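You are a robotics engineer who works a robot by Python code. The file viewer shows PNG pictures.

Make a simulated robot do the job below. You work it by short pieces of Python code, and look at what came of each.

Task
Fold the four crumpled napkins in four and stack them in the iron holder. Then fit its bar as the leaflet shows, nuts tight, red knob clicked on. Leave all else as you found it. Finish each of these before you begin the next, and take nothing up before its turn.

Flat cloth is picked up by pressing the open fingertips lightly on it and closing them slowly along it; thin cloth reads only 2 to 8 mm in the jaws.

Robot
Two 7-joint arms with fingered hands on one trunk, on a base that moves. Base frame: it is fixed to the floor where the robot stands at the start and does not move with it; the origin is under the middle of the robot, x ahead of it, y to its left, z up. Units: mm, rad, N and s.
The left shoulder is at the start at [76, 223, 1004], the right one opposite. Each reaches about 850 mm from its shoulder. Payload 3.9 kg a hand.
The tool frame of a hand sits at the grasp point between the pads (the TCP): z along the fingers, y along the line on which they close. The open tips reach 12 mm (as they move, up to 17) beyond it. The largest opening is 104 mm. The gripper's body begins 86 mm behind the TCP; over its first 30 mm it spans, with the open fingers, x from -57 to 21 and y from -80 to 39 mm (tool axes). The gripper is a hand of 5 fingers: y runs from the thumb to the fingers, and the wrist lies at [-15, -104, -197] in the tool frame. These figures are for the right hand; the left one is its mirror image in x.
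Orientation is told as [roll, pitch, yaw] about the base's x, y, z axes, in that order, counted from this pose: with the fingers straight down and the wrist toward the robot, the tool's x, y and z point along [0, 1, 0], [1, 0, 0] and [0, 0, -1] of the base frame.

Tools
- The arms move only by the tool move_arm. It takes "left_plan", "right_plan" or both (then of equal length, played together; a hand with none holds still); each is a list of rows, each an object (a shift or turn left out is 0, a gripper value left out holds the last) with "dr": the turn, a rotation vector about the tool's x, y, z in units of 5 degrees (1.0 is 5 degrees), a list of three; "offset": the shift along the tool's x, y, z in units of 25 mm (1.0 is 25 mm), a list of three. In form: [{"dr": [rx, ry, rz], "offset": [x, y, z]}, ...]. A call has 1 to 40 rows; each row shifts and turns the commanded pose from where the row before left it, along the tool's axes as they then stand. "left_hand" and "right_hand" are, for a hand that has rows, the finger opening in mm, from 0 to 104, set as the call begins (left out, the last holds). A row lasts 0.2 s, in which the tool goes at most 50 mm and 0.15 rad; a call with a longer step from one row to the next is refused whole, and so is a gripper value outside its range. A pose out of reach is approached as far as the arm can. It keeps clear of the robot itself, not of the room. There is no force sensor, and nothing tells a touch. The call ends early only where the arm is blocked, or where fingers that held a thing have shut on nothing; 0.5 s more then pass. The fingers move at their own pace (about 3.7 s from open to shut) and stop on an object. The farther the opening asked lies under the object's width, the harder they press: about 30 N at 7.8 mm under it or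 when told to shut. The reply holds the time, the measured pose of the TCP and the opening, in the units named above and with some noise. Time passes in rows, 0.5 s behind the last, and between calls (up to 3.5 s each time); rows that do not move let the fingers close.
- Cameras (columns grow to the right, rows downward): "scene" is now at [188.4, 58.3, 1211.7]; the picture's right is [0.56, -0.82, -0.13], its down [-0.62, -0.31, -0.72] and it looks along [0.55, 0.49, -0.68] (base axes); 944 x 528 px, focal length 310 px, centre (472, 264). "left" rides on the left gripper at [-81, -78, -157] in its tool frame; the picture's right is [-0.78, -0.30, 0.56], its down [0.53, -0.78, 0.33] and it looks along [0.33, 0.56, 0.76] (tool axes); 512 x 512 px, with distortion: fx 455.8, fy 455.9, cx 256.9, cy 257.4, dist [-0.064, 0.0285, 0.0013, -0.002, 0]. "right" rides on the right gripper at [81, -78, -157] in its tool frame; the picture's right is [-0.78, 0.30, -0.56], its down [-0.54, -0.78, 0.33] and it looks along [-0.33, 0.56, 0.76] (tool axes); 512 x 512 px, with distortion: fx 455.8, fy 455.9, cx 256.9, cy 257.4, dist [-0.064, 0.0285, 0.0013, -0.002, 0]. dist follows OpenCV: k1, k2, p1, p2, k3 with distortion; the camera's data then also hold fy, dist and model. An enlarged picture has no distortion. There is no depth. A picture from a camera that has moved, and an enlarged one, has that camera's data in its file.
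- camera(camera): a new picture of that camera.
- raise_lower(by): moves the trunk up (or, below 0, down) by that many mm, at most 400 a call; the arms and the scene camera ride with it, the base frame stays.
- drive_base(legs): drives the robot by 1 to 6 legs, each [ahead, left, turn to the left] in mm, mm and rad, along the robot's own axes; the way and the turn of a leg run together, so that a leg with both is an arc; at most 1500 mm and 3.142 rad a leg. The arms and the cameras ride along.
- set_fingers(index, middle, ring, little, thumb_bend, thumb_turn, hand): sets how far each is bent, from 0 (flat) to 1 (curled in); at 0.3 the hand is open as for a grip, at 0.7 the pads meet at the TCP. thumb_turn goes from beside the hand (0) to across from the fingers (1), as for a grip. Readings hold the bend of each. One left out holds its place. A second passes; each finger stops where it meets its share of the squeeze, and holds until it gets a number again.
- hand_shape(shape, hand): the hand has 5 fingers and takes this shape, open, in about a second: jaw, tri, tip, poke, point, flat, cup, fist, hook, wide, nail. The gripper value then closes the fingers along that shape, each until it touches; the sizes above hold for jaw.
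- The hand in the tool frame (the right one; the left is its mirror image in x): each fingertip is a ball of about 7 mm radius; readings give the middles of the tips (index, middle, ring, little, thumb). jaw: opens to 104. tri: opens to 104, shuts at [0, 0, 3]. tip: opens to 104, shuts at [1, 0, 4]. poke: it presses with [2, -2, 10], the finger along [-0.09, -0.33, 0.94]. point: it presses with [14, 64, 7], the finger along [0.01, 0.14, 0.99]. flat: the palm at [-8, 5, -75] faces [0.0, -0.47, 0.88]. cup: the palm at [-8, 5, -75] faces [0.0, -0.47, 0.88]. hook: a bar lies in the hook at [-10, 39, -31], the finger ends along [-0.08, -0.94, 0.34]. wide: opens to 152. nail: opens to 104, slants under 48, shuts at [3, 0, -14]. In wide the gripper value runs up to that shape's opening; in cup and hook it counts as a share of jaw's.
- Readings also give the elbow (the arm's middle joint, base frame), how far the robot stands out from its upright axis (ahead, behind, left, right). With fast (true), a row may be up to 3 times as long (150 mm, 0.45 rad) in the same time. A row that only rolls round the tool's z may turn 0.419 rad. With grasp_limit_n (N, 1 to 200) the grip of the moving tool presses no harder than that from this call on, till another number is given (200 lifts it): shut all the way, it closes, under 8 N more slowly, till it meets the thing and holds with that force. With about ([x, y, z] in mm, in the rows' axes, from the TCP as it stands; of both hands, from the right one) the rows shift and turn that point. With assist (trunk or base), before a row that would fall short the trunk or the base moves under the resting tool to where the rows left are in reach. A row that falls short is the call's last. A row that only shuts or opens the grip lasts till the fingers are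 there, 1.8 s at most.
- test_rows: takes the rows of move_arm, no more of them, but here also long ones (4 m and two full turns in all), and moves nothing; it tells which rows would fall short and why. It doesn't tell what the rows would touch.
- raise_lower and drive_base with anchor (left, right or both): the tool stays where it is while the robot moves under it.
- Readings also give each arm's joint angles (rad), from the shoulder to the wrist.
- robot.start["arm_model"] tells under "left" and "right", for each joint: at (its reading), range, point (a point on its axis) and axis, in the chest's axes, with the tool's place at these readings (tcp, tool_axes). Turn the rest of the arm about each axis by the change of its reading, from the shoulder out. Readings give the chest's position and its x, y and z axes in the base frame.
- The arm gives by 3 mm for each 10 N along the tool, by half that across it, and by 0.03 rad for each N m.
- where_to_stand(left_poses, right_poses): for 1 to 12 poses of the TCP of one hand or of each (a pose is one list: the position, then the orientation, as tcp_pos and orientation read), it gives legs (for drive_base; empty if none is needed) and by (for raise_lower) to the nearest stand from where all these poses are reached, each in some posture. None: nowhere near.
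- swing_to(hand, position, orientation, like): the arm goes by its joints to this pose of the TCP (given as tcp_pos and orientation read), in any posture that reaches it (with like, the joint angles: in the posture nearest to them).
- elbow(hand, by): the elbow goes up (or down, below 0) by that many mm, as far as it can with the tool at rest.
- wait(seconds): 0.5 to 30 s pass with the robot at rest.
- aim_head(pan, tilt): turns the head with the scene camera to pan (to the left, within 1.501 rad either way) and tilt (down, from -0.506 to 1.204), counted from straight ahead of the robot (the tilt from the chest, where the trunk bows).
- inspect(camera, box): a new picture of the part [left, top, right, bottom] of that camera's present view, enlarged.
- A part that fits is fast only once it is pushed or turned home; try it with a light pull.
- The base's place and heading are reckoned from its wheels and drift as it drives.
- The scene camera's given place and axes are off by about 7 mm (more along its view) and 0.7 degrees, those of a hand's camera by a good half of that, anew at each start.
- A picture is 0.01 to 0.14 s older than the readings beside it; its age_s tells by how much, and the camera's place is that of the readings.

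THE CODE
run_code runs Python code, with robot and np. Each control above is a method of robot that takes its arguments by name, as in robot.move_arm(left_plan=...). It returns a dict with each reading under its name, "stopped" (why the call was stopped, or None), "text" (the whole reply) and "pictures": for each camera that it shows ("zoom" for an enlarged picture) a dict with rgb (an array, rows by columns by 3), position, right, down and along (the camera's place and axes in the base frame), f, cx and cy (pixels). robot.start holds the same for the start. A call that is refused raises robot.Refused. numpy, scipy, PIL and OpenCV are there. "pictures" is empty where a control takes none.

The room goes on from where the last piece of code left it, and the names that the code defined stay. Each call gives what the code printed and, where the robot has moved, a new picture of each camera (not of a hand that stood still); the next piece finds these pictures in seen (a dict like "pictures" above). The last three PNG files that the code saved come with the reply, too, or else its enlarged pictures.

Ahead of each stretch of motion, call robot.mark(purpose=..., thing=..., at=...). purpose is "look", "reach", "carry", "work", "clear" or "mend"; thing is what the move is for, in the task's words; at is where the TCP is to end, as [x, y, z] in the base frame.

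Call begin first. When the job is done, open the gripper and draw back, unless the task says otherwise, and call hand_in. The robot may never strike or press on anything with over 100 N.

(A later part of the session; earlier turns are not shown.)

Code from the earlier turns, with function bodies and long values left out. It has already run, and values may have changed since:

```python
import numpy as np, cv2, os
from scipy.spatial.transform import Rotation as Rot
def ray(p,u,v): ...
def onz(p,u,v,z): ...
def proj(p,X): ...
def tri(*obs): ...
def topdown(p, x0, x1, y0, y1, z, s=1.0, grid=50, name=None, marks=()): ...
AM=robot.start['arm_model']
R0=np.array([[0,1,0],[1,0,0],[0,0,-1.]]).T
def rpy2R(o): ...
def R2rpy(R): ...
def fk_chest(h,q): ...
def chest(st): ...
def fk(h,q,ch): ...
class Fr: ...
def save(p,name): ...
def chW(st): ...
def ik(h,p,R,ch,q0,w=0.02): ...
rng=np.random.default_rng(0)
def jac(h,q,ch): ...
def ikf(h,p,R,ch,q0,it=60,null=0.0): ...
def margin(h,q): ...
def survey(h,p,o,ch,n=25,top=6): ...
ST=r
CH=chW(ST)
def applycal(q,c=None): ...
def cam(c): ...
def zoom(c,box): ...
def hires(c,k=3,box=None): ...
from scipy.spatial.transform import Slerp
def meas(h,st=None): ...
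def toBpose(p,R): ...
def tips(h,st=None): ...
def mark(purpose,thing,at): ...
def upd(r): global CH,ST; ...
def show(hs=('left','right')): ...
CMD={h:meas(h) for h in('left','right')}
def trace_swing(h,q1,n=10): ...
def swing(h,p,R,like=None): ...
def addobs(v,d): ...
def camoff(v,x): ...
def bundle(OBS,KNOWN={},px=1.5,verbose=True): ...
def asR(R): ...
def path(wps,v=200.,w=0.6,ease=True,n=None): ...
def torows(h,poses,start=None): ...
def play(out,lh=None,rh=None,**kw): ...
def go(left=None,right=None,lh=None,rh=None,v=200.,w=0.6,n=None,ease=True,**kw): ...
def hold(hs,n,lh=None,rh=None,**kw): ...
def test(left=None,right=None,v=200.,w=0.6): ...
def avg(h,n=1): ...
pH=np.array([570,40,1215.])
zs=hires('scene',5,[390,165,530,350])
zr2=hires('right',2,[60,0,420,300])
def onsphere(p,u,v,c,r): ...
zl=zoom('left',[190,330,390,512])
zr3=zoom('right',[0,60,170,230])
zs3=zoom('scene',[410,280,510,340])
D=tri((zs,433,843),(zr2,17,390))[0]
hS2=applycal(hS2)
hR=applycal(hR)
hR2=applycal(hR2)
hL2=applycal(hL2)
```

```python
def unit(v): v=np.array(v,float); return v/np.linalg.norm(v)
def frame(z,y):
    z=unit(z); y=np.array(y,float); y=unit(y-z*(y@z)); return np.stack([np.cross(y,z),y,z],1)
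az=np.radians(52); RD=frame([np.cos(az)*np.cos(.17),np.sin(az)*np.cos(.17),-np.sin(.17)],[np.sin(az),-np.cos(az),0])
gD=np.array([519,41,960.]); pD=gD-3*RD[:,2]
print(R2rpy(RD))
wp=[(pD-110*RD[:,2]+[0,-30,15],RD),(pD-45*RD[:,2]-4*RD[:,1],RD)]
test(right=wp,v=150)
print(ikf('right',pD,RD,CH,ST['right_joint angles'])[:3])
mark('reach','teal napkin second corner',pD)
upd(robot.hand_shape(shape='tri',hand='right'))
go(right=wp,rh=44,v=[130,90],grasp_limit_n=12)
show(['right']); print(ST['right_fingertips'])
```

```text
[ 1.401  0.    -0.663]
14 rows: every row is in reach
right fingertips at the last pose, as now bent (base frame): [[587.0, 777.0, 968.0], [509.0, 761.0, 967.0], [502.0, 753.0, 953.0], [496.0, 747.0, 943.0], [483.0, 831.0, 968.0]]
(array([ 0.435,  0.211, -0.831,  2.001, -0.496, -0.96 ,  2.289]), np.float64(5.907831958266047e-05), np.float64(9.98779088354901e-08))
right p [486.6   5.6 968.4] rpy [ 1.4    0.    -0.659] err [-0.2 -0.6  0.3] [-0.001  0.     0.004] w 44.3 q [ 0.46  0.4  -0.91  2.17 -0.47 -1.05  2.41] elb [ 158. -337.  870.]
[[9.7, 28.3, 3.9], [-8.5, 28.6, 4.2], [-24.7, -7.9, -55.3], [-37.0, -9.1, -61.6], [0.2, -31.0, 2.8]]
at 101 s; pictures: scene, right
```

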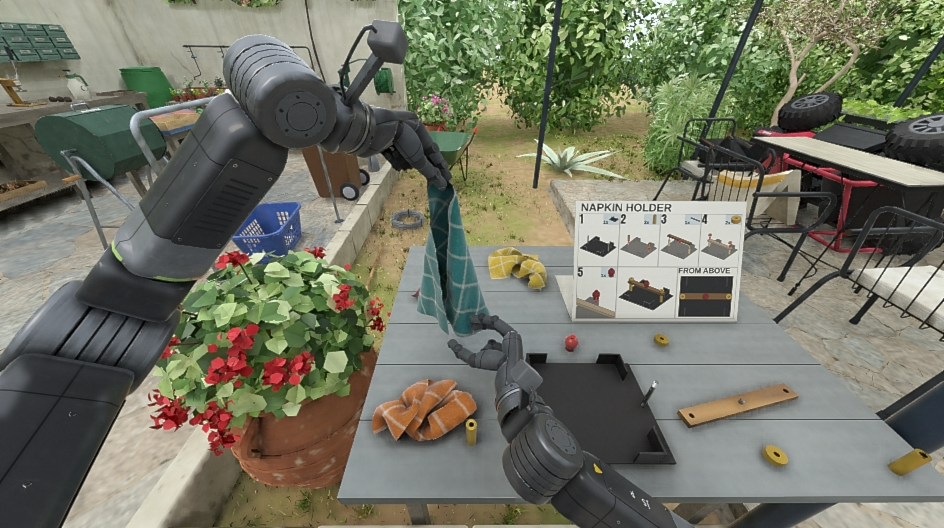

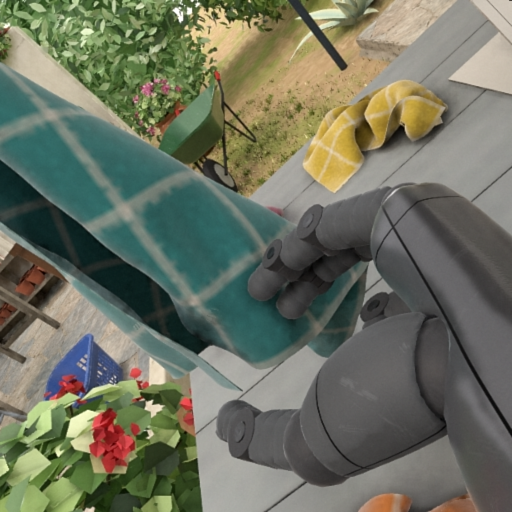

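```python
zs=zoom('scene',[400,280,520,370]); zr=zoom('right',[120,280,320,480])
```

```text
at 101 s; pictures: 177_zoom.png, 178_zoom.png
```

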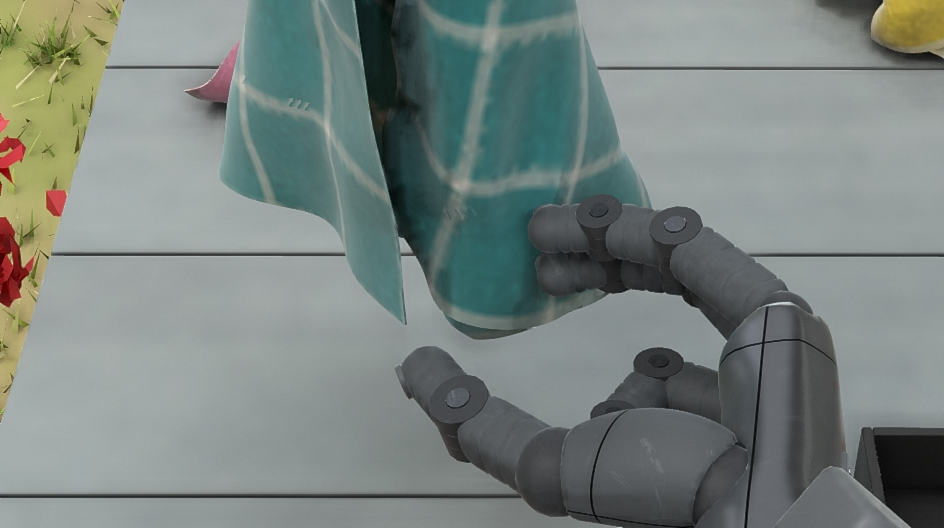

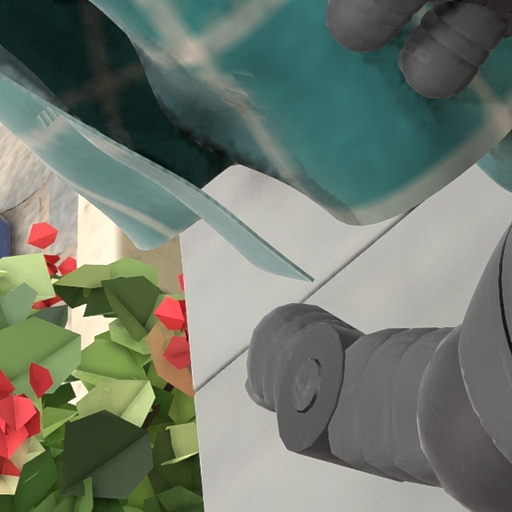

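```python
D,e=tri((zs,405,324),(zr,314,281)); print(D,e)
E1=tri((zs,388,198),(zr,125,162)); print(E1, onsphere(zs,388,198,D,47)); print('F1',onsphere(zs,345,255,D,47))
print('roll',tri((zs,461,187),(zr,190,60)))
gD=D+np.array([15.5,12,11.5]); pD=gD-3*RD[:,2]; print(gD,(pD-CMD['right'][0])@RD)
go(right=[(pD-4*RD[:,1],RD)],v=60)
z0=zoom('right',[160,230,360,430])
go(right=[(pD,RD)],rh=0,n=8)
show(['right']); print(ST['right_fingertips'])
zs=zoom('scene',[400,280,520,370]); zr=zoom('right',[160,230,360,430])
```

```text
[504.964  37.004 942.458] [0.5, 0.5]
(array([513.054,  41.732, 987.129]), [1.7, 1.7]) [array([513.798,  40.762, 988.468]), array([550.071,  44.95 , 953.007])]
F1 [array([493.262,  51.926, 985.463]), array([544.743,  59.73 , 931.962])]
roll (array([514.646,  19.229, 991.748]), [0.6, 0.6])
[520.464  49.004 953.958] [-4.735  0.226 53.127]
right p [518.5  46.8 954.9] rpy [ 1.4    0.    -0.659] err [-0.1  0.1  0.4] [-0.001  0.     0.004] w 0.0 q [ 0.52  0.27 -0.94  1.98 -0.51 -1.    2.43] elb [ 180. -295.  866.]
[[10.1, 2.0, 3.7], [-13.0, 2.0, 4.3], [-24.7, -4.7, -64.5], [-36.6, -5.8, -71.1], [-1.0, -5.8, 4.0]]
at 106 s; pictures: scene, right, 180_zoom.png, 182_zoom.png, 183_zoom.png
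```

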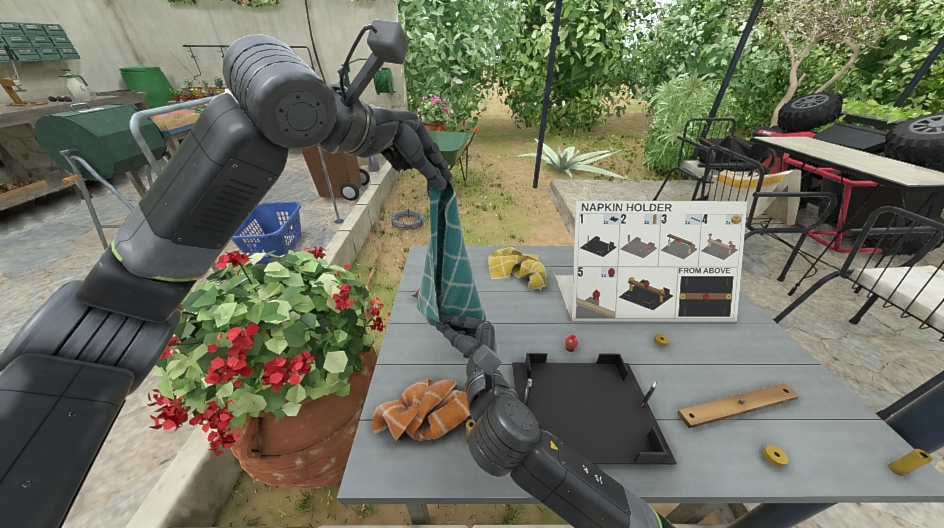

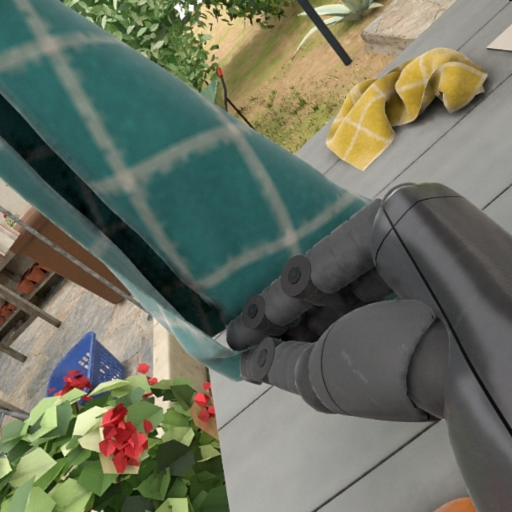

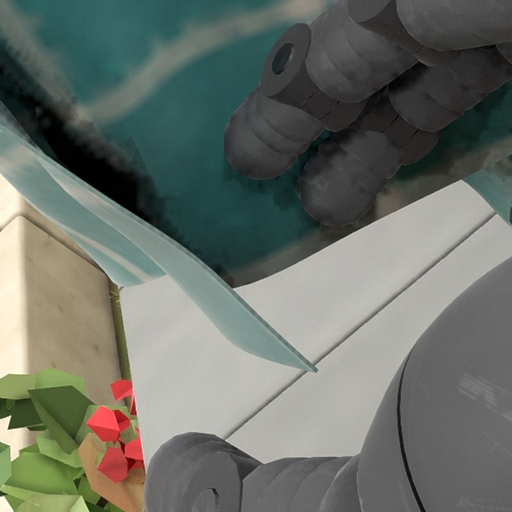

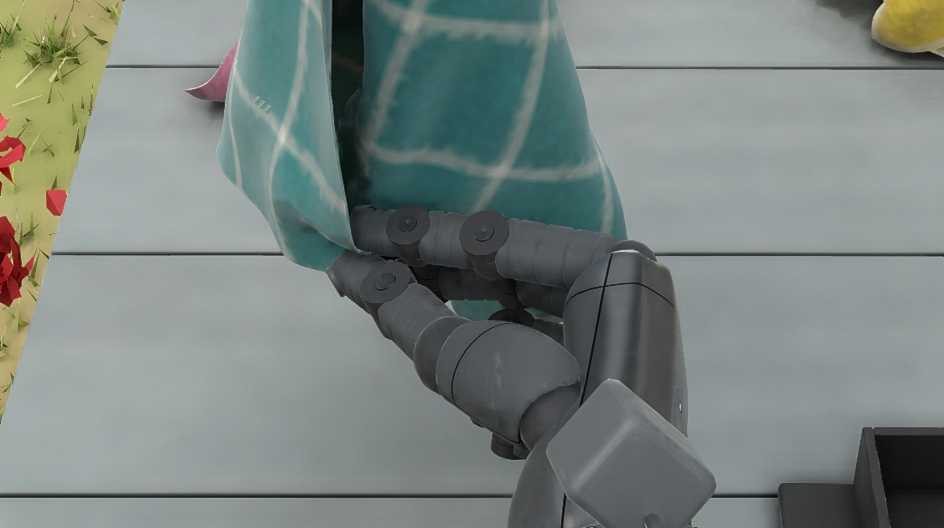

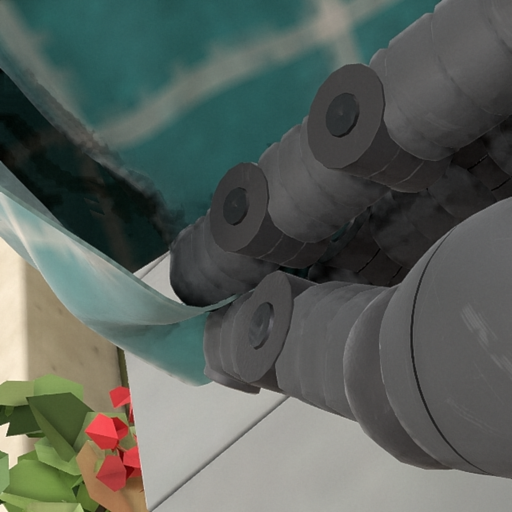

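```python
def RR(*seq):
    """rotations about base axes applied in order to the fingers-down pose, e.g. RR('z',.5,'x',-.3)"""
    R=R0.copy()
    for a,t in zip(seq[::2],seq[1::2]): R=Rot.from_euler(a,t).as_matrix()@R
    return R
for p in ([560,200,1110],[690,200,960],[550,200,825]):
  for seq in [('z',1.2,'x',-0.6),('z',1.57,'x',-0.7),('z',1.57,'x',-0.7,'y',-.5),('z',2.0,'x',-0.8,'y',-.5)]:
    print(seq,end=' '); R=RR(*seq)
    rg=np.array(AM['left']['range']); out=[]
    for i in range(14):
        q,e,er,pts=ikf('left',np.array(p,float),R,CH,np.array([1.3,.6,-1,1.7,.8,-1.3,2.3])+rng.normal(0,.5,7),null=0.3)
        if e<1 and er<.01 and q[5]<0.3: out.append((margin('left',q),q,pts[3]))
    out.sort(key=lambda a:-a[0]); print(p,[(round(a[0],2),a[1].round(2),a[2].round()) for a in out[:1]])
```

```text
('z', 1.2, 'x', -0.6) [560, 200, 1110] [(np.float64(0.37), array([ 2.03,  0.68, -1.65,  1.38,  1.7 , -1.64,  1.96]), array([ 274.,  413., 1251.]))]
('z', 1.57, 'x', -0.7) [560, 200, 1110] [(np.float64(0.25), array([ 2.04,  0.6 , -1.71,  1.16,  1.89, -1.76,  2.15]), array([ 287.,  390., 1258.]))]
('z', 1.57, 'x', -0.7, 'y', -0.5) [560, 200, 1110] [(np.float64(0.51), array([ 1.87,  0.87, -1.43,  1.73,  1.43, -1.49,  2.41]), array([ 246.,  460., 1204.]))]
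('z', 2.0, 'x', -0.8, 'y', -0.5) [560, 200, 1110] [(np.float64(0.44), array([ 1.96,  0.82, -1.56,  1.5 ,  1.78, -1.53,  2.56]), array([ 253.,  447., 1226.]))]
('z', 1.2, 'x', -0.6) [690, 200, 960] [(np.float64(0.56), array([ 1.64,  0.32, -1.45,  0.63,  1.4 , -1.44,  1.58]), array([ 344.,  307., 1153.]))]
('z', 1.57, 'x', -0.7) [690, 200, 960] []
('z', 1.57, 'x', -0.7, 'y', -0.5) [690, 200, 960] [(np.float64(0.79), array([ 1.51,  0.6 , -1.35,  1.18,  1.19, -1.22,  2.15]), array([ 307.,  391., 1117.]))]
('z', 2.0, 'x', -0.8, 'y', -0.5) [690, 200, 960] [(np.float64(0.65), array([ 1.58,  0.49, -1.4 ,  0.85,  1.54, -1.36,  2.2 ]), array([ 326.,  358., 1136.]))]
('z', 1.2, 'x', -0.6) [550, 200, 825] [(np.float64(0.69), array([ 1.34,  0.75, -1.47,  1.53,  1.2 , -1.31,  2.08]), array([ 270.,  432., 1077.]))]
('z', 1.57, 'x', -0.7) [550, 200, 825] [(np.float64(0.61), array([ 1.4 ,  0.69, -1.52,  1.34,  1.46, -1.4 ,  2.22]), array([ 286.,  415., 1088.]))]
('z', 1.57, 'x', -0.7, 'y', -0.5) [550, 200, 825] [(np.float64(0.64), array([ 0.72,  0.72, -0.75,  1.78,  0.68, -1.37,  2.26]), array([195., 429., 956.]))]
('z', 2.0, 'x', -0.8, 'y', -0.5) [550, 200, 825] [(np.float64(0.55), array([ 0.85,  0.72, -0.79,  1.6 ,  1.03, -1.45,  2.45]), array([220., 427., 978.]))]
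at 106 s; pictures: none, as the robot has not moved
```

```python
def slerp(Ra,Rb,s): return Slerp([0,1],Rot.from_matrix([Ra,Rb]))(s).as_matrix()
RL1=RR('z',1.8,'x',-0.7,'y',-0.4); RR1=rpy2R([0.35,-0.2,0.0])
La,Ra=CMD['left'][1],CMD['right'][1]
wl=[([570,90,1215],slerp(La,RL1,.33)),([570,150,1190],slerp(La,RL1,.67)),([565,205,1125],RL1)]
wr=[([510,-20,990],slerp(Ra,RR1,.3)),([530,-50,1040],slerp(Ra,RR1,.62)),([565,-45,1125],RR1)]
o=path({'left':wl,'right':wr},v=110,w=.5); print([round(float(np.linalg.norm(a[0]-b[0]))) for a,b in zip(o['left'],o['right'])])
test(left=wl,right=wr,v=110,w=.5)
mark('work','teal napkin (spread it)',[565,205,1125])
play(o,grasp_limit_n=10)
show(); print(ST['left_fingertips'],ST['right_fingertips'])
```

```text
[263, 260, 258, 257, 257, 257, 258, 258, 258, 257, 256, 255, 252, 248, 245, 244, 244, 247, 250]
19 rows: every row is in reach
left fingertips at the last pose, as now bent (base frame): [[584.0, 1012.0, 1125.0], [568.0, 1006.0, 1117.0], [526.0, 1037.0, 1167.0], [513.0, 1035.0, 1169.0], [576.0, 1002.0, 1128.0]]
right fingertips at the last pose, as now bent (base frame): [[621.0, 777.0, 1125.0], [627.0, 756.0, 1117.0], [614.0, 718.0, 1176.0], [615.0, 705.0, 1177.0], [617.0, 765.0, 1120.0]]
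left p [ 564.5  204.6 1124.9] rpy [-0.326  0.726  1.528] err [-0.5 -0.4 -0.1] [ 0.004  0.006 -0.001] w 0.0 q [ 1.76  0.72 -1.18  1.47  1.49 -1.83  2.47] elb [ 283.  425. 1189.]
right p [ 565.   -44.4 1125.3] rpy [ 0.353 -0.197  0.003] err [-0.   0.6  0.3] [0.003 0.003 0.004] w 0.0 q [ 1.54  0.51 -1.    1.77  0.93 -1.44  1.18] elb [ 320. -368. 1131.]
[[-7.8, 0.1, 2.2], [10.6, 2.2, 5.5], [25.4, -4.4, -65.2], [37.7, -6.3, -70.9], [1.1, -9.7, 4.0]] [[10.5, 3.5, 3.6], [-8.8, 2.9, 5.0], [-24.5, -4.5, -64.8], [-36.8, -4.4, -70.8], [-1.2, -4.4, 3.4]]
at 111 s; pictures: scene, right, left
```

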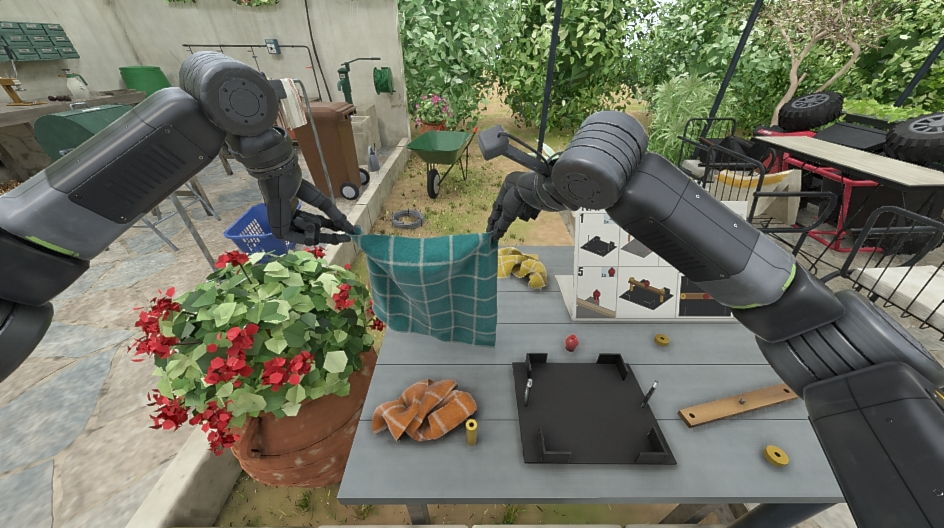

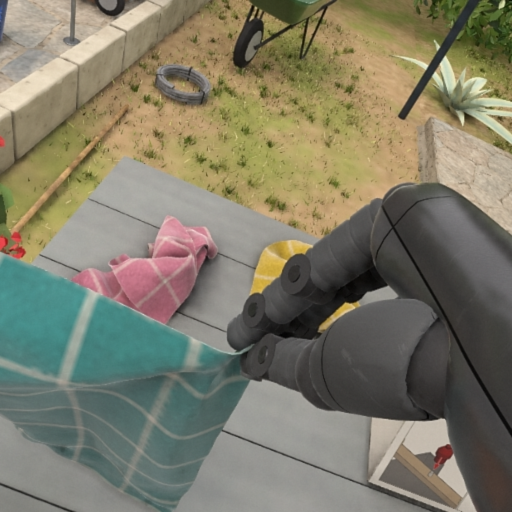

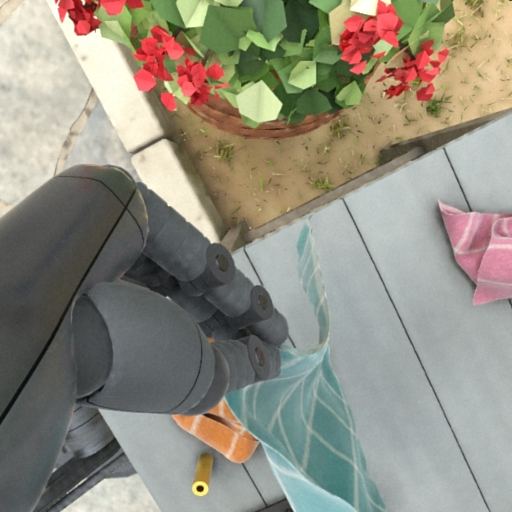

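```python
zs=zoom('scene',[310,205,570,360]); zl=zoom('left',[200,200,400,400]); zr=zoom('right',[0,240,270,510])
```

```text
at 114 s; pictures: 188_zoom.png, 189_zoom.png, 190_zoom.png
```

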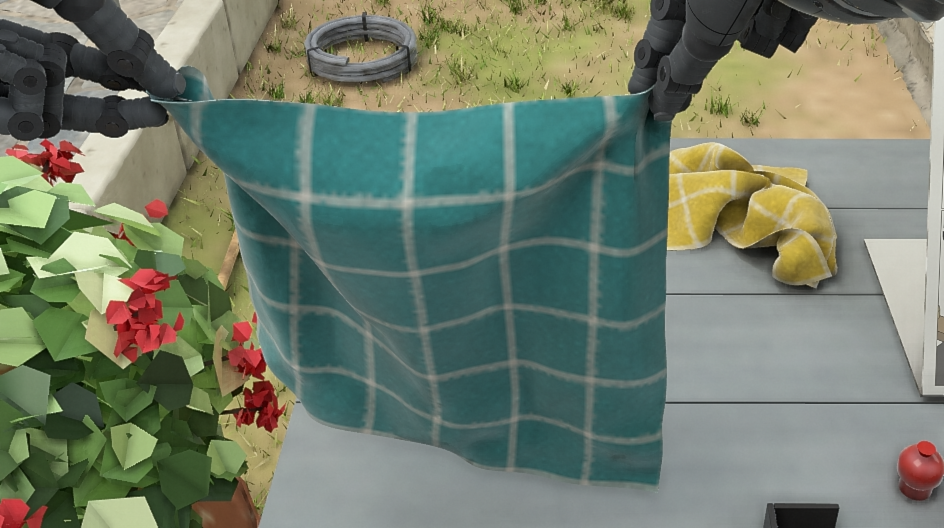

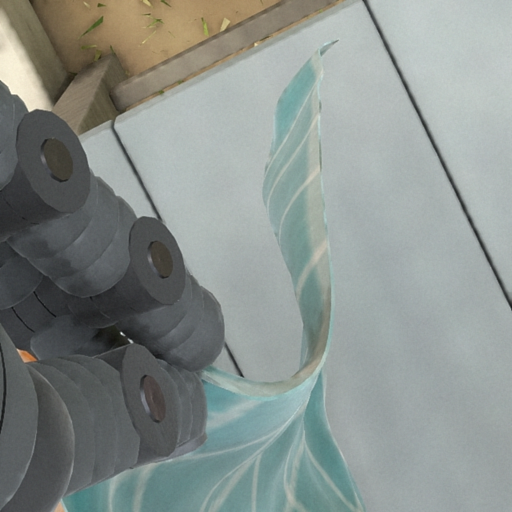

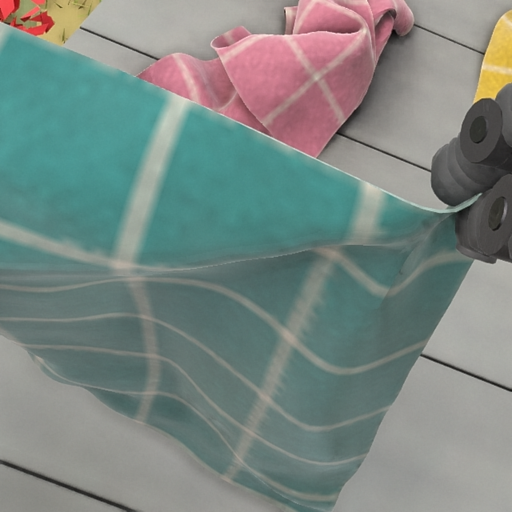

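```python
pts={}
for nm,a,b in [('t5',(608,96),(370,184)),('t4',(508,104),(181,98)),('b5',(586,482),(228,476)),('b4',(512,469),(141,420)),('x41',(510,195),(125,262))]:
    X,e=tri((zs,*a),(zr,*b)); pts[nm]=X; print(nm,X.round(1),e)
print(np.linalg.norm(pts['t5']-pts['t4']),np.linalg.norm(pts['b5']-pts['b4']),np.linalg.norm(pts['t5']-pts['b5']),np.linalg.norm(pts['t4']-pts['b4']))
print('BR',onsphere(zs,659,487,pts['b5'],50))
print('BL',tri((zs,301,404),(zl,338,41)),onsphere(zl,338,41,CMD['left'][0],280))
for uv in [(195,102),(307,103),(411,112),(508,104),(608,96),(655,92)]:
    o,d=ray(zs,*uv); print((o+d*(565-o[0])/d[0]).round(1))
```

```text
t5 [ 556.5  -17.1 1126.3] [0.2, 0.2]
t4 [ 564.7   30.7 1116.5] [0.5, 0.5]
b5 [567.4  -9.1 837.6] [0.0, 0.0]
b4 [575.   38.5 840.6] [0.0, 0.0]
x41 [ 540.3   29.6 1079.9] [0.4, 0.4]
49.500566407520765 48.32795464346462 288.9823843653192 276.2409317037053
BR [array([551.642, -54.196, 852.373]), array([574.589, -56.844, 824.632])]
BL (array([650.752, 194.767, 818.971]), [0.6, 0.6]) [array([ 584.868,  271.336, 1396.302]), array([646.098, 200.342, 857.042])]
[ 565.   182.9 1116.4]
[ 565.   128.7 1116.3]
[ 565.    78.6 1111.7]
[ 565.    31.2 1116.6]
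[ 565.   -17.2 1121.4]
[ 565.   -39.7 1123.8]
at 114 s; pictures: none, as the robot has not moved
```

```python
RL2=RR('z',1.95,'x',-0.7,'y',-0.15); RR2=rpy2R([0.3,-0.15,0.1])
wl=[([490,197,1100],RL2)]; wr=[([525,-50,1098],RR2)]
print(ikf('left',np.array(wl[0][0],float),RL2,CH,ST['left_joint angles'],null=.3)[:3])
test(left=wl,right=wr,v=80)
```

```text
(array([ 2.151,  0.757, -1.812,  1.515,  2.053, -1.709,  2.618]), np.float64(0.000619050009870506), np.float64(2.024731700885452e-06))
6 rows: every row is in reach
left fingertips at the last pose, as now bent (base frame): [[511.0, 991.0, 1097.0], [494.0, 983.0, 1095.0], [467.0, 1016.0, 1154.0], [456.0, 1012.0, 1161.0], [506.0, 981.0, 1103.0]]
right fingertips at the last pose, as now bent (base frame): [[582.0, 765.0, 1098.0], [588.0, 748.0, 1091.0], [583.0, 709.0, 1152.0], [585.0, 696.0, 1154.0], [579.0, 753.0, 1093.0]]
at 114 s; pictures: scene
```

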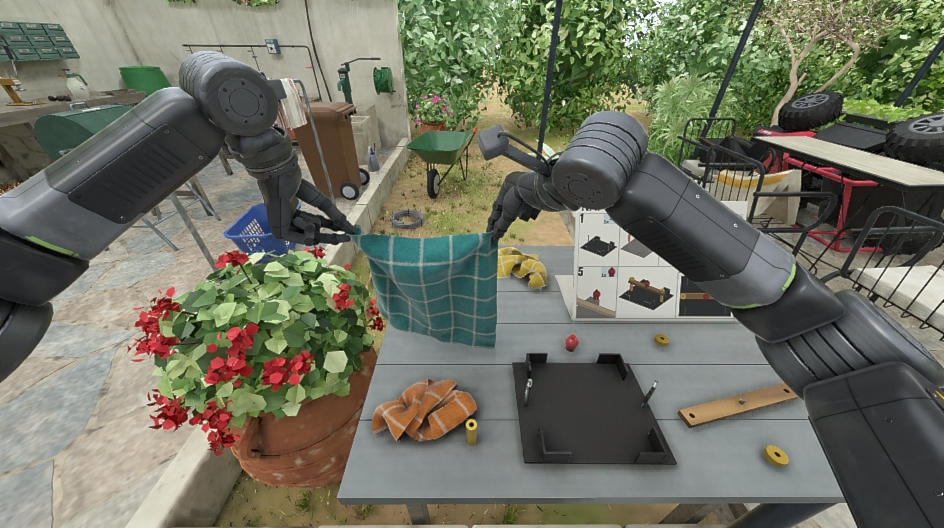

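```python
mark('work','teal napkin (lay its lower half)',[490,197,1100])
go(left=wl,right=wr,v=70)
show(); print(ST['left_fingertips'],ST['right_fingertips'])
zs=zoom('scene',[310,240,570,400])
```

```text
left p [ 489.4  197.  1100.4] rpy [0.133 0.702 1.947] err [-0.6 -0.   0.4] [0.    0.005 0.001] w 0.0 q [ 2.02  0.77 -1.61  1.52  1.96 -1.81  2.67] elb [ 259.  437. 1241.]
right p [ 525.1  -49.9 1097.8] rpy [ 0.3   -0.152  0.097] err [ 0.1  0.1 -0.2] [ 0.    -0.002 -0.003] w 0.0 q [ 1.5   0.58 -1.01  1.9   1.   -1.47  1.16] elb [ 310. -387. 1121.]
[[-7.8, 0.1, 2.2], [10.6, 2.2, 5.5], [25.4, -4.4, -65.2], [37.7, -6.3, -70.9], [1.1, -9.7, 4.0]] [[10.5, 3.5, 3.6], [-9.8, 3.2, 6.6], [-24.5, -4.5, -64.8], [-36.8, -4.4, -70.8], [-0.8, -2.4, 4.0]]
at 116 s; pictures: scene, right, left, 194_zoom.png
```

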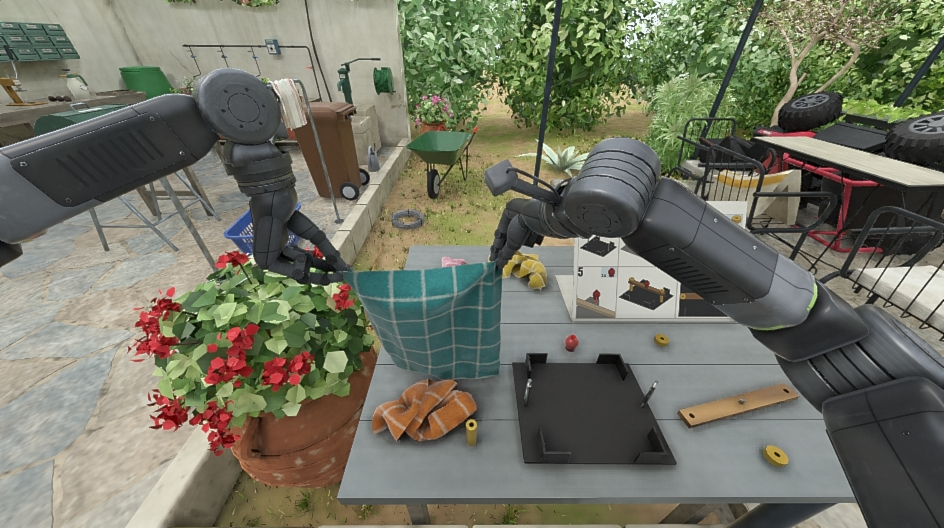

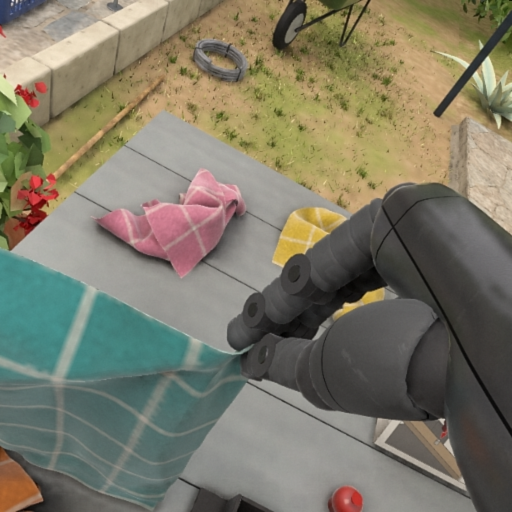

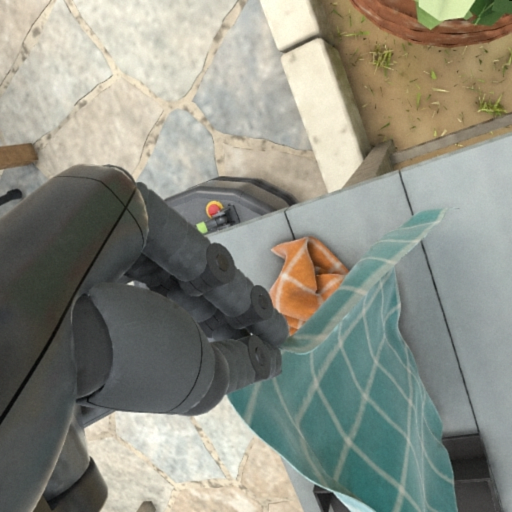

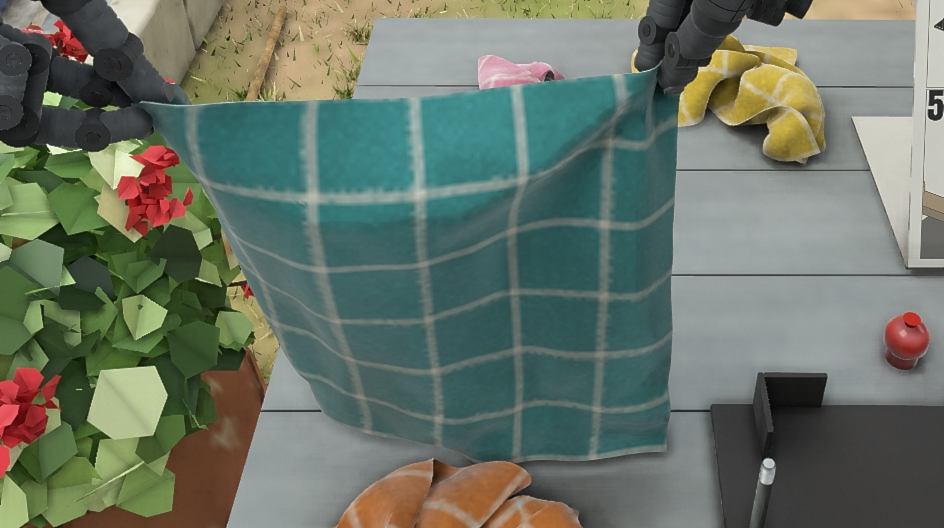

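```python
RL3=RR('z',1.9,'x',-0.7,'y',-0.55); RR3=rpy2R([0.3,-0.4,0.05])
La,Ra=CMD['left'][1],CMD['right'][1]
wl=[([545,197,1078],slerp(La,RL3,.25)),([620,197,1040],slerp(La,RL3,.6)),([705,197,965],RL3)]
wr=[([555,-51,1084],slerp(Ra,RR3,.25)),([612,-51,1050],slerp(Ra,RR3,.6)),([695,-51,975],RR3)]
mark('work','teal napkin (lay its lower half)',[705,197,965])
go(left=wl,right=wr,v=110)
show(); print(ST['left_fingertips'],ST['right_fingertips'])
zs=zoom('scene',[330,255,550,385]); topdown(zs,480,720,-120,260,801,2.5,50,'a.png'); save(zs,'b.png')
```

```text
left p [703.7 197.2 963.8] rpy [-0.443  0.761  1.52 ] err [-1.3  0.2 -1.2] [-0.001  0.007  0.002] w 0.0 q [ 1.69  0.49 -1.65  0.96  1.56 -1.21  2.29] elb [ 325.  362. 1165.]
right p [694.9 -50.8 974.9] rpy [ 0.302 -0.396  0.052] err [-0.1  0.2 -0.1] [0.002 0.004 0.003] w 0.0 q [ 1.27  0.43 -1.12  1.38  0.58 -0.86  1.  ] elb [ 316. -341. 1049.]
[[-7.8, 0.1, 2.2], [10.6, 2.2, 5.5], [25.4, -4.4, -65.2], [37.7, -6.3, -70.9], [1.1, -9.7, 4.0]] [[10.4, 2.1, 4.0], [-9.8, 3.2, 6.6], [-24.5, -4.5, -64.8], [-36.8, -4.4, -70.8], [-0.8, -2.4, 4.0]]
at 119 s; pictures: scene, right, left, a.png, b.png
```

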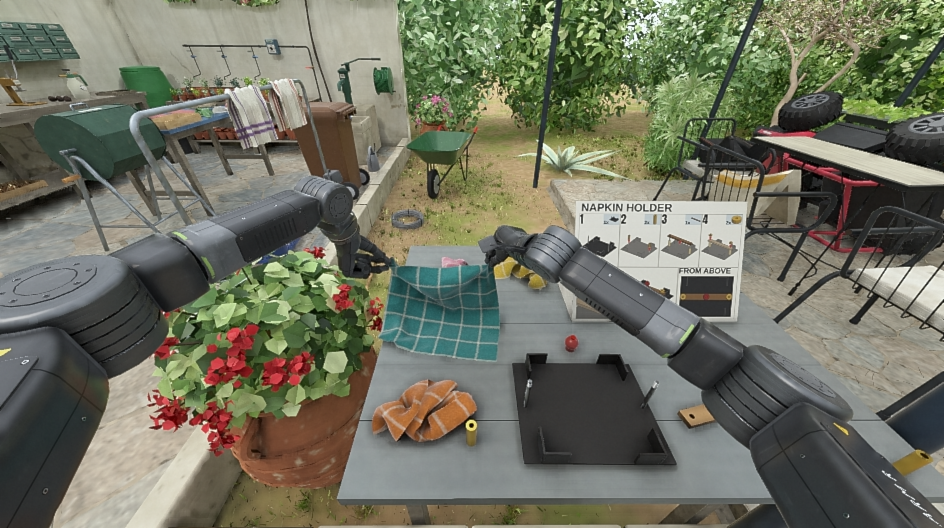

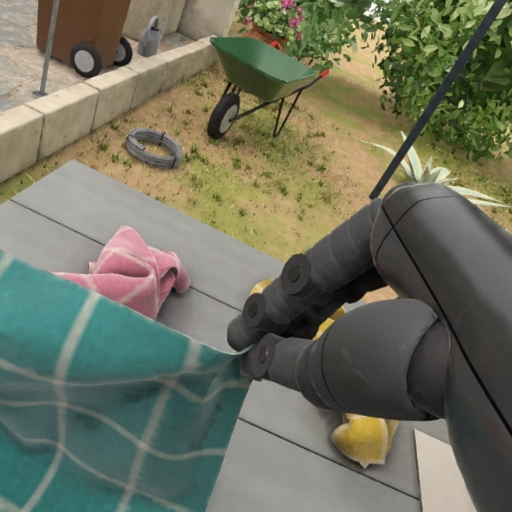

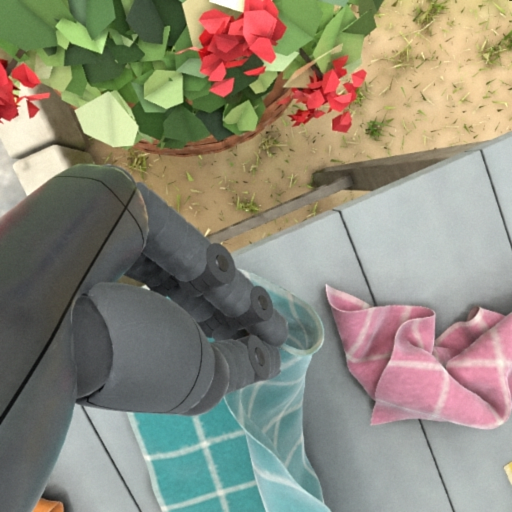

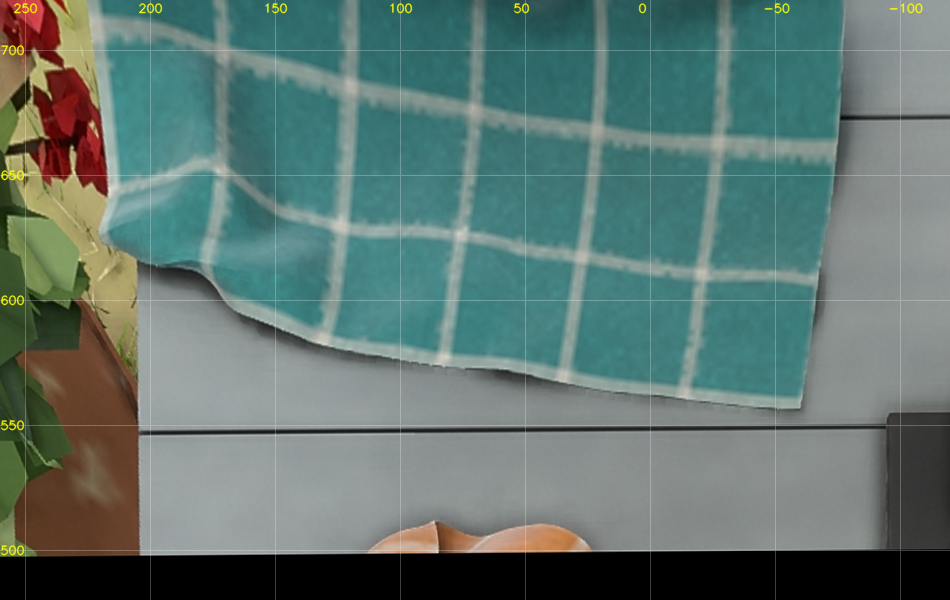

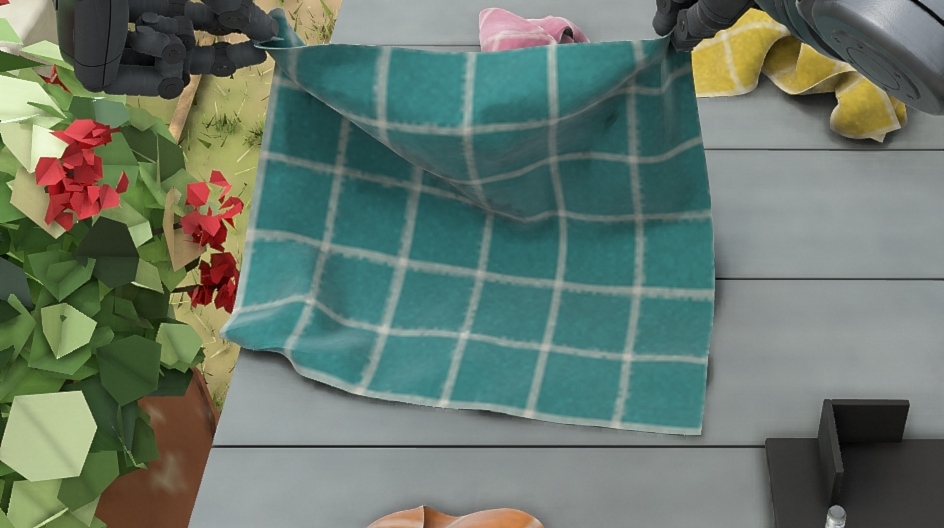

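```python
z1=zoom('scene',[360,310,450,365]); z2=cam('left')
topdown(z2,480,800,-120,260,801,2.5,50,'a.png'); save(z1,'b.png')
```

```text
at 119 s; pictures: a.png, b.png
```

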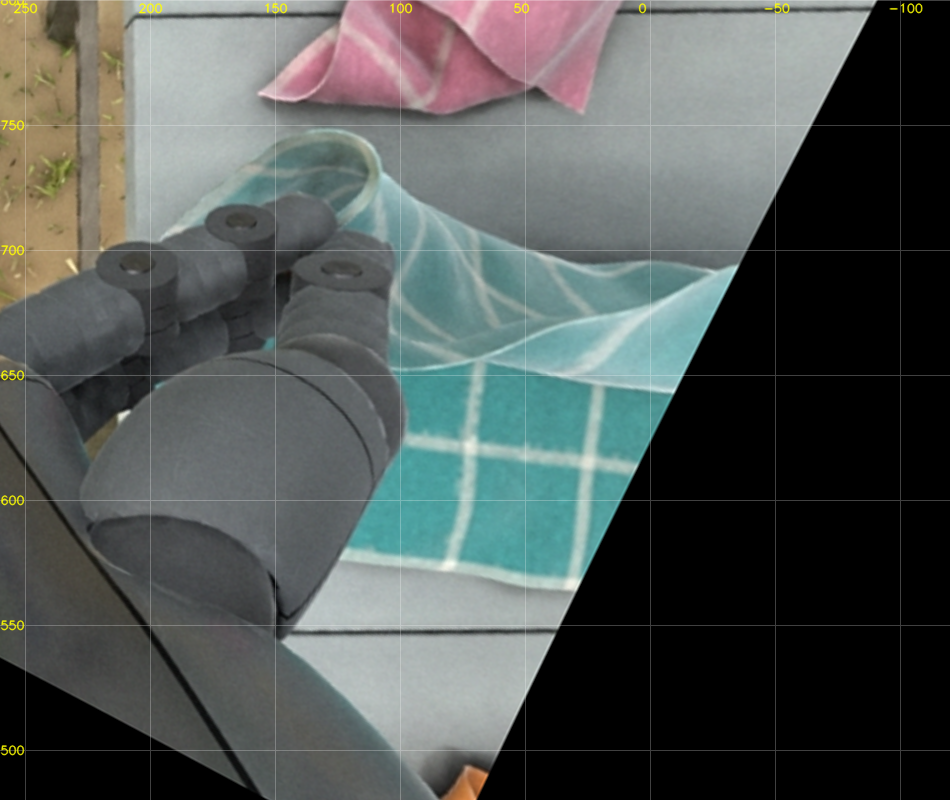

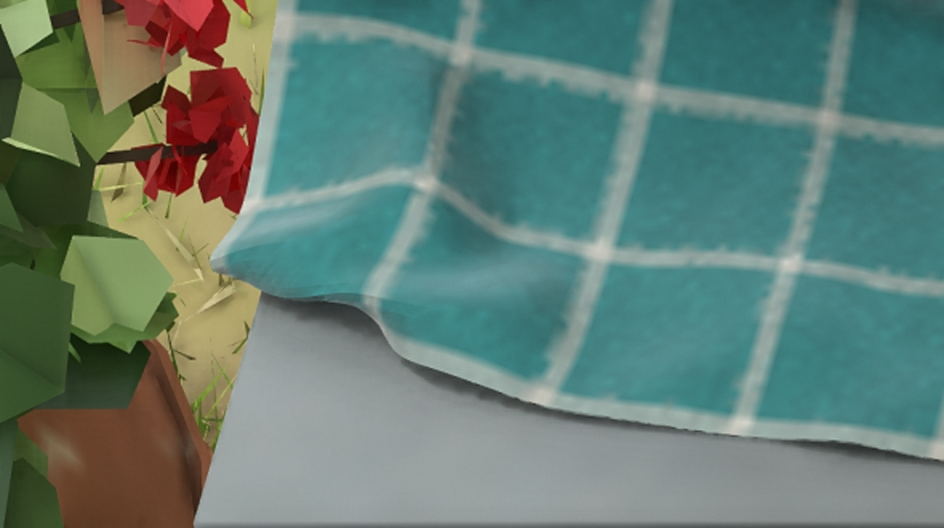

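```python
La,Ra=CMD['left'][1],CMD['right'][1]
wl=[([630,197,1045],slerp(La,RL2,.45)),([565,205,1120],slerp(La,RL2,.8)),([505,255,1110],RL2),([485,265,1088],RL2)]
wr=[([620,-51,1048],slerp(Ra,RR2,.45)),([560,-44,1120],slerp(Ra,RR2,.8)),([530,7,1112],RR2),([522,18,1100],RR2)]
mark('mend','teal napkin (tucked corner)',[485,265,1088])
go(left=wl,right=wr,v=[130,130,90,60])
show(); print(ST['left_fingertips'],ST['right_fingertips'])
zs=zoom('scene',[270,250,530,410]); zl=cam('left')
```

```text
left p [ 483.6  265.3 1087.8] rpy [0.138 0.703 1.953] err [-1.4  0.3 -0.2] [-0.002  0.008  0.004] w 0.0 q [ 2.06  0.91 -1.7   1.52  1.95 -1.81  2.52] elb [ 226.  470. 1235.]
right p [ 522.7   18.7 1100.3] rpy [ 0.3   -0.15   0.097] err [0.7 0.7 0.3] [ 0.     0.    -0.003] w 0.0 q [ 1.54  0.39 -1.07  1.82  0.92 -1.51  1.25] elb [ 337. -330. 1129.]
[[-7.8, 0.1, 2.2], [10.6, 2.2, 5.5], [25.4, -4.4, -65.2], [37.7, -6.3, -70.9], [1.1, -9.7, 4.0]] [[10.1, 3.6, 4.6], [-8.8, 3.6, 5.9], [-24.5, -4.5, -64.8], [-36.8, -4.4, -70.8], [-0.8, -2.4, 4.0]]
at 123 s; pictures: scene, right, left, 202_zoom.png
```

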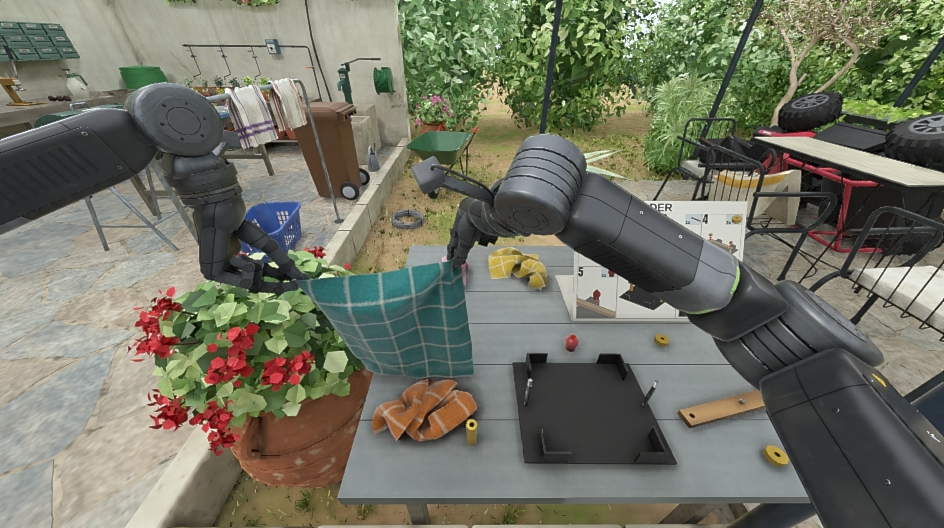

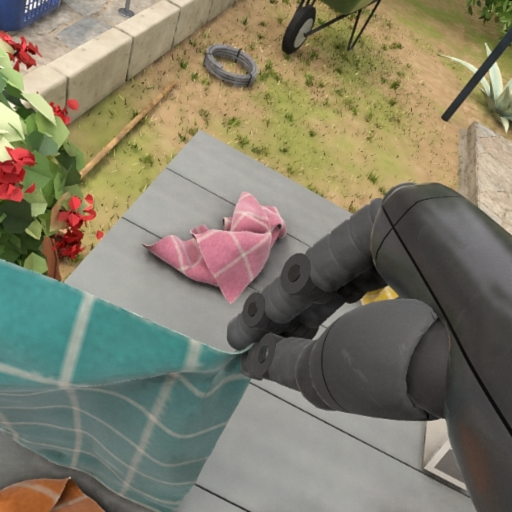

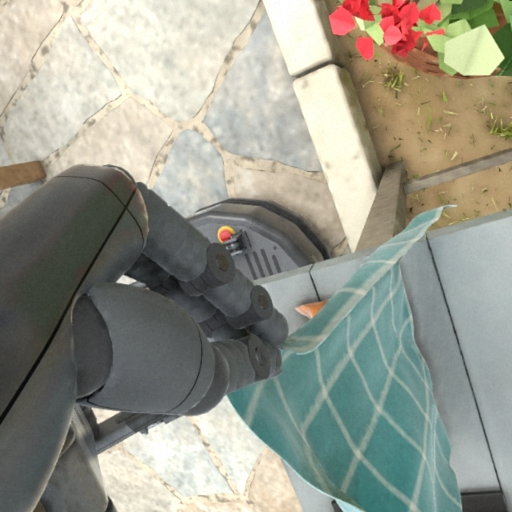

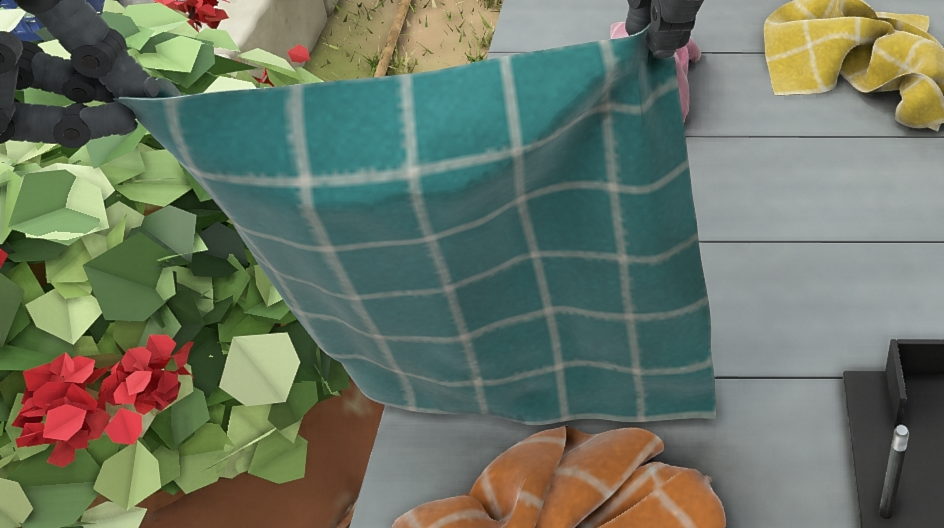

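```python
La,Ra=CMD['left'][1],CMD['right'][1]
wl=[([505,265,1055],slerp(La,RL3,.1)),([550,215,1048],slerp(La,RL3,.3)),([590,196,1040],slerp(La,RL3,.5)),([650,196,1015],slerp(La,RL3,.75)),([705,196,965],RL3)]
wr=[([540,18,1082],slerp(Ra,RR3,.1)),([565,-33,1073],slerp(Ra,RR3,.3)),([595,-53,1062],slerp(Ra,RR3,.5)),([648,-53,1028],slerp(Ra,RR3,.75)),([700,-53,972],RR3)]
mark('work','teal napkin (lay its lower half)',[705,196,965])
go(left=wl,right=wr,v=[70,80,80,100,100])
show(); print(ST['left_fingertips'],ST['right_fingertips'])
zs=zoom('scene',[330,255,550,385]); topdown(zs,480,720,-120,260,801,2.5,50,'a.png'); save(zs,'b.png')
```

```text
left p [703.4 196.3 964.8] rpy [-0.449  0.764  1.518] err [-1.6  0.3 -0.2] [-0.004  0.003  0.004] w 0.0 q [ 1.73  0.49 -1.74  0.96  1.62 -1.17  2.29] elb [ 325.  362. 1174.]
right p [700.1 -53.  971.9] rpy [ 0.297 -0.398  0.055] err [ 0.1  0.  -0.1] [-0.003  0.002  0.004] w 0.0 q [ 1.29  0.43 -1.16  1.35  0.59 -0.83  1.01] elb [ 318. -342. 1054.]
[[-8.5, -1.3, 2.6], [10.6, 2.2, 5.5], [25.4, -4.4, -65.2], [37.7, -6.3, -70.9], [0.6, -7.6, 3.9]] [[10.1, 3.6, 4.6], [-9.5, 3.2, 6.1], [-24.5, -4.5, -64.8], [-36.8, -4.4, -70.8], [-0.8, -2.4, 4.0]]
at 127 s; pictures: scene, right, left, a.png, b.png
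```

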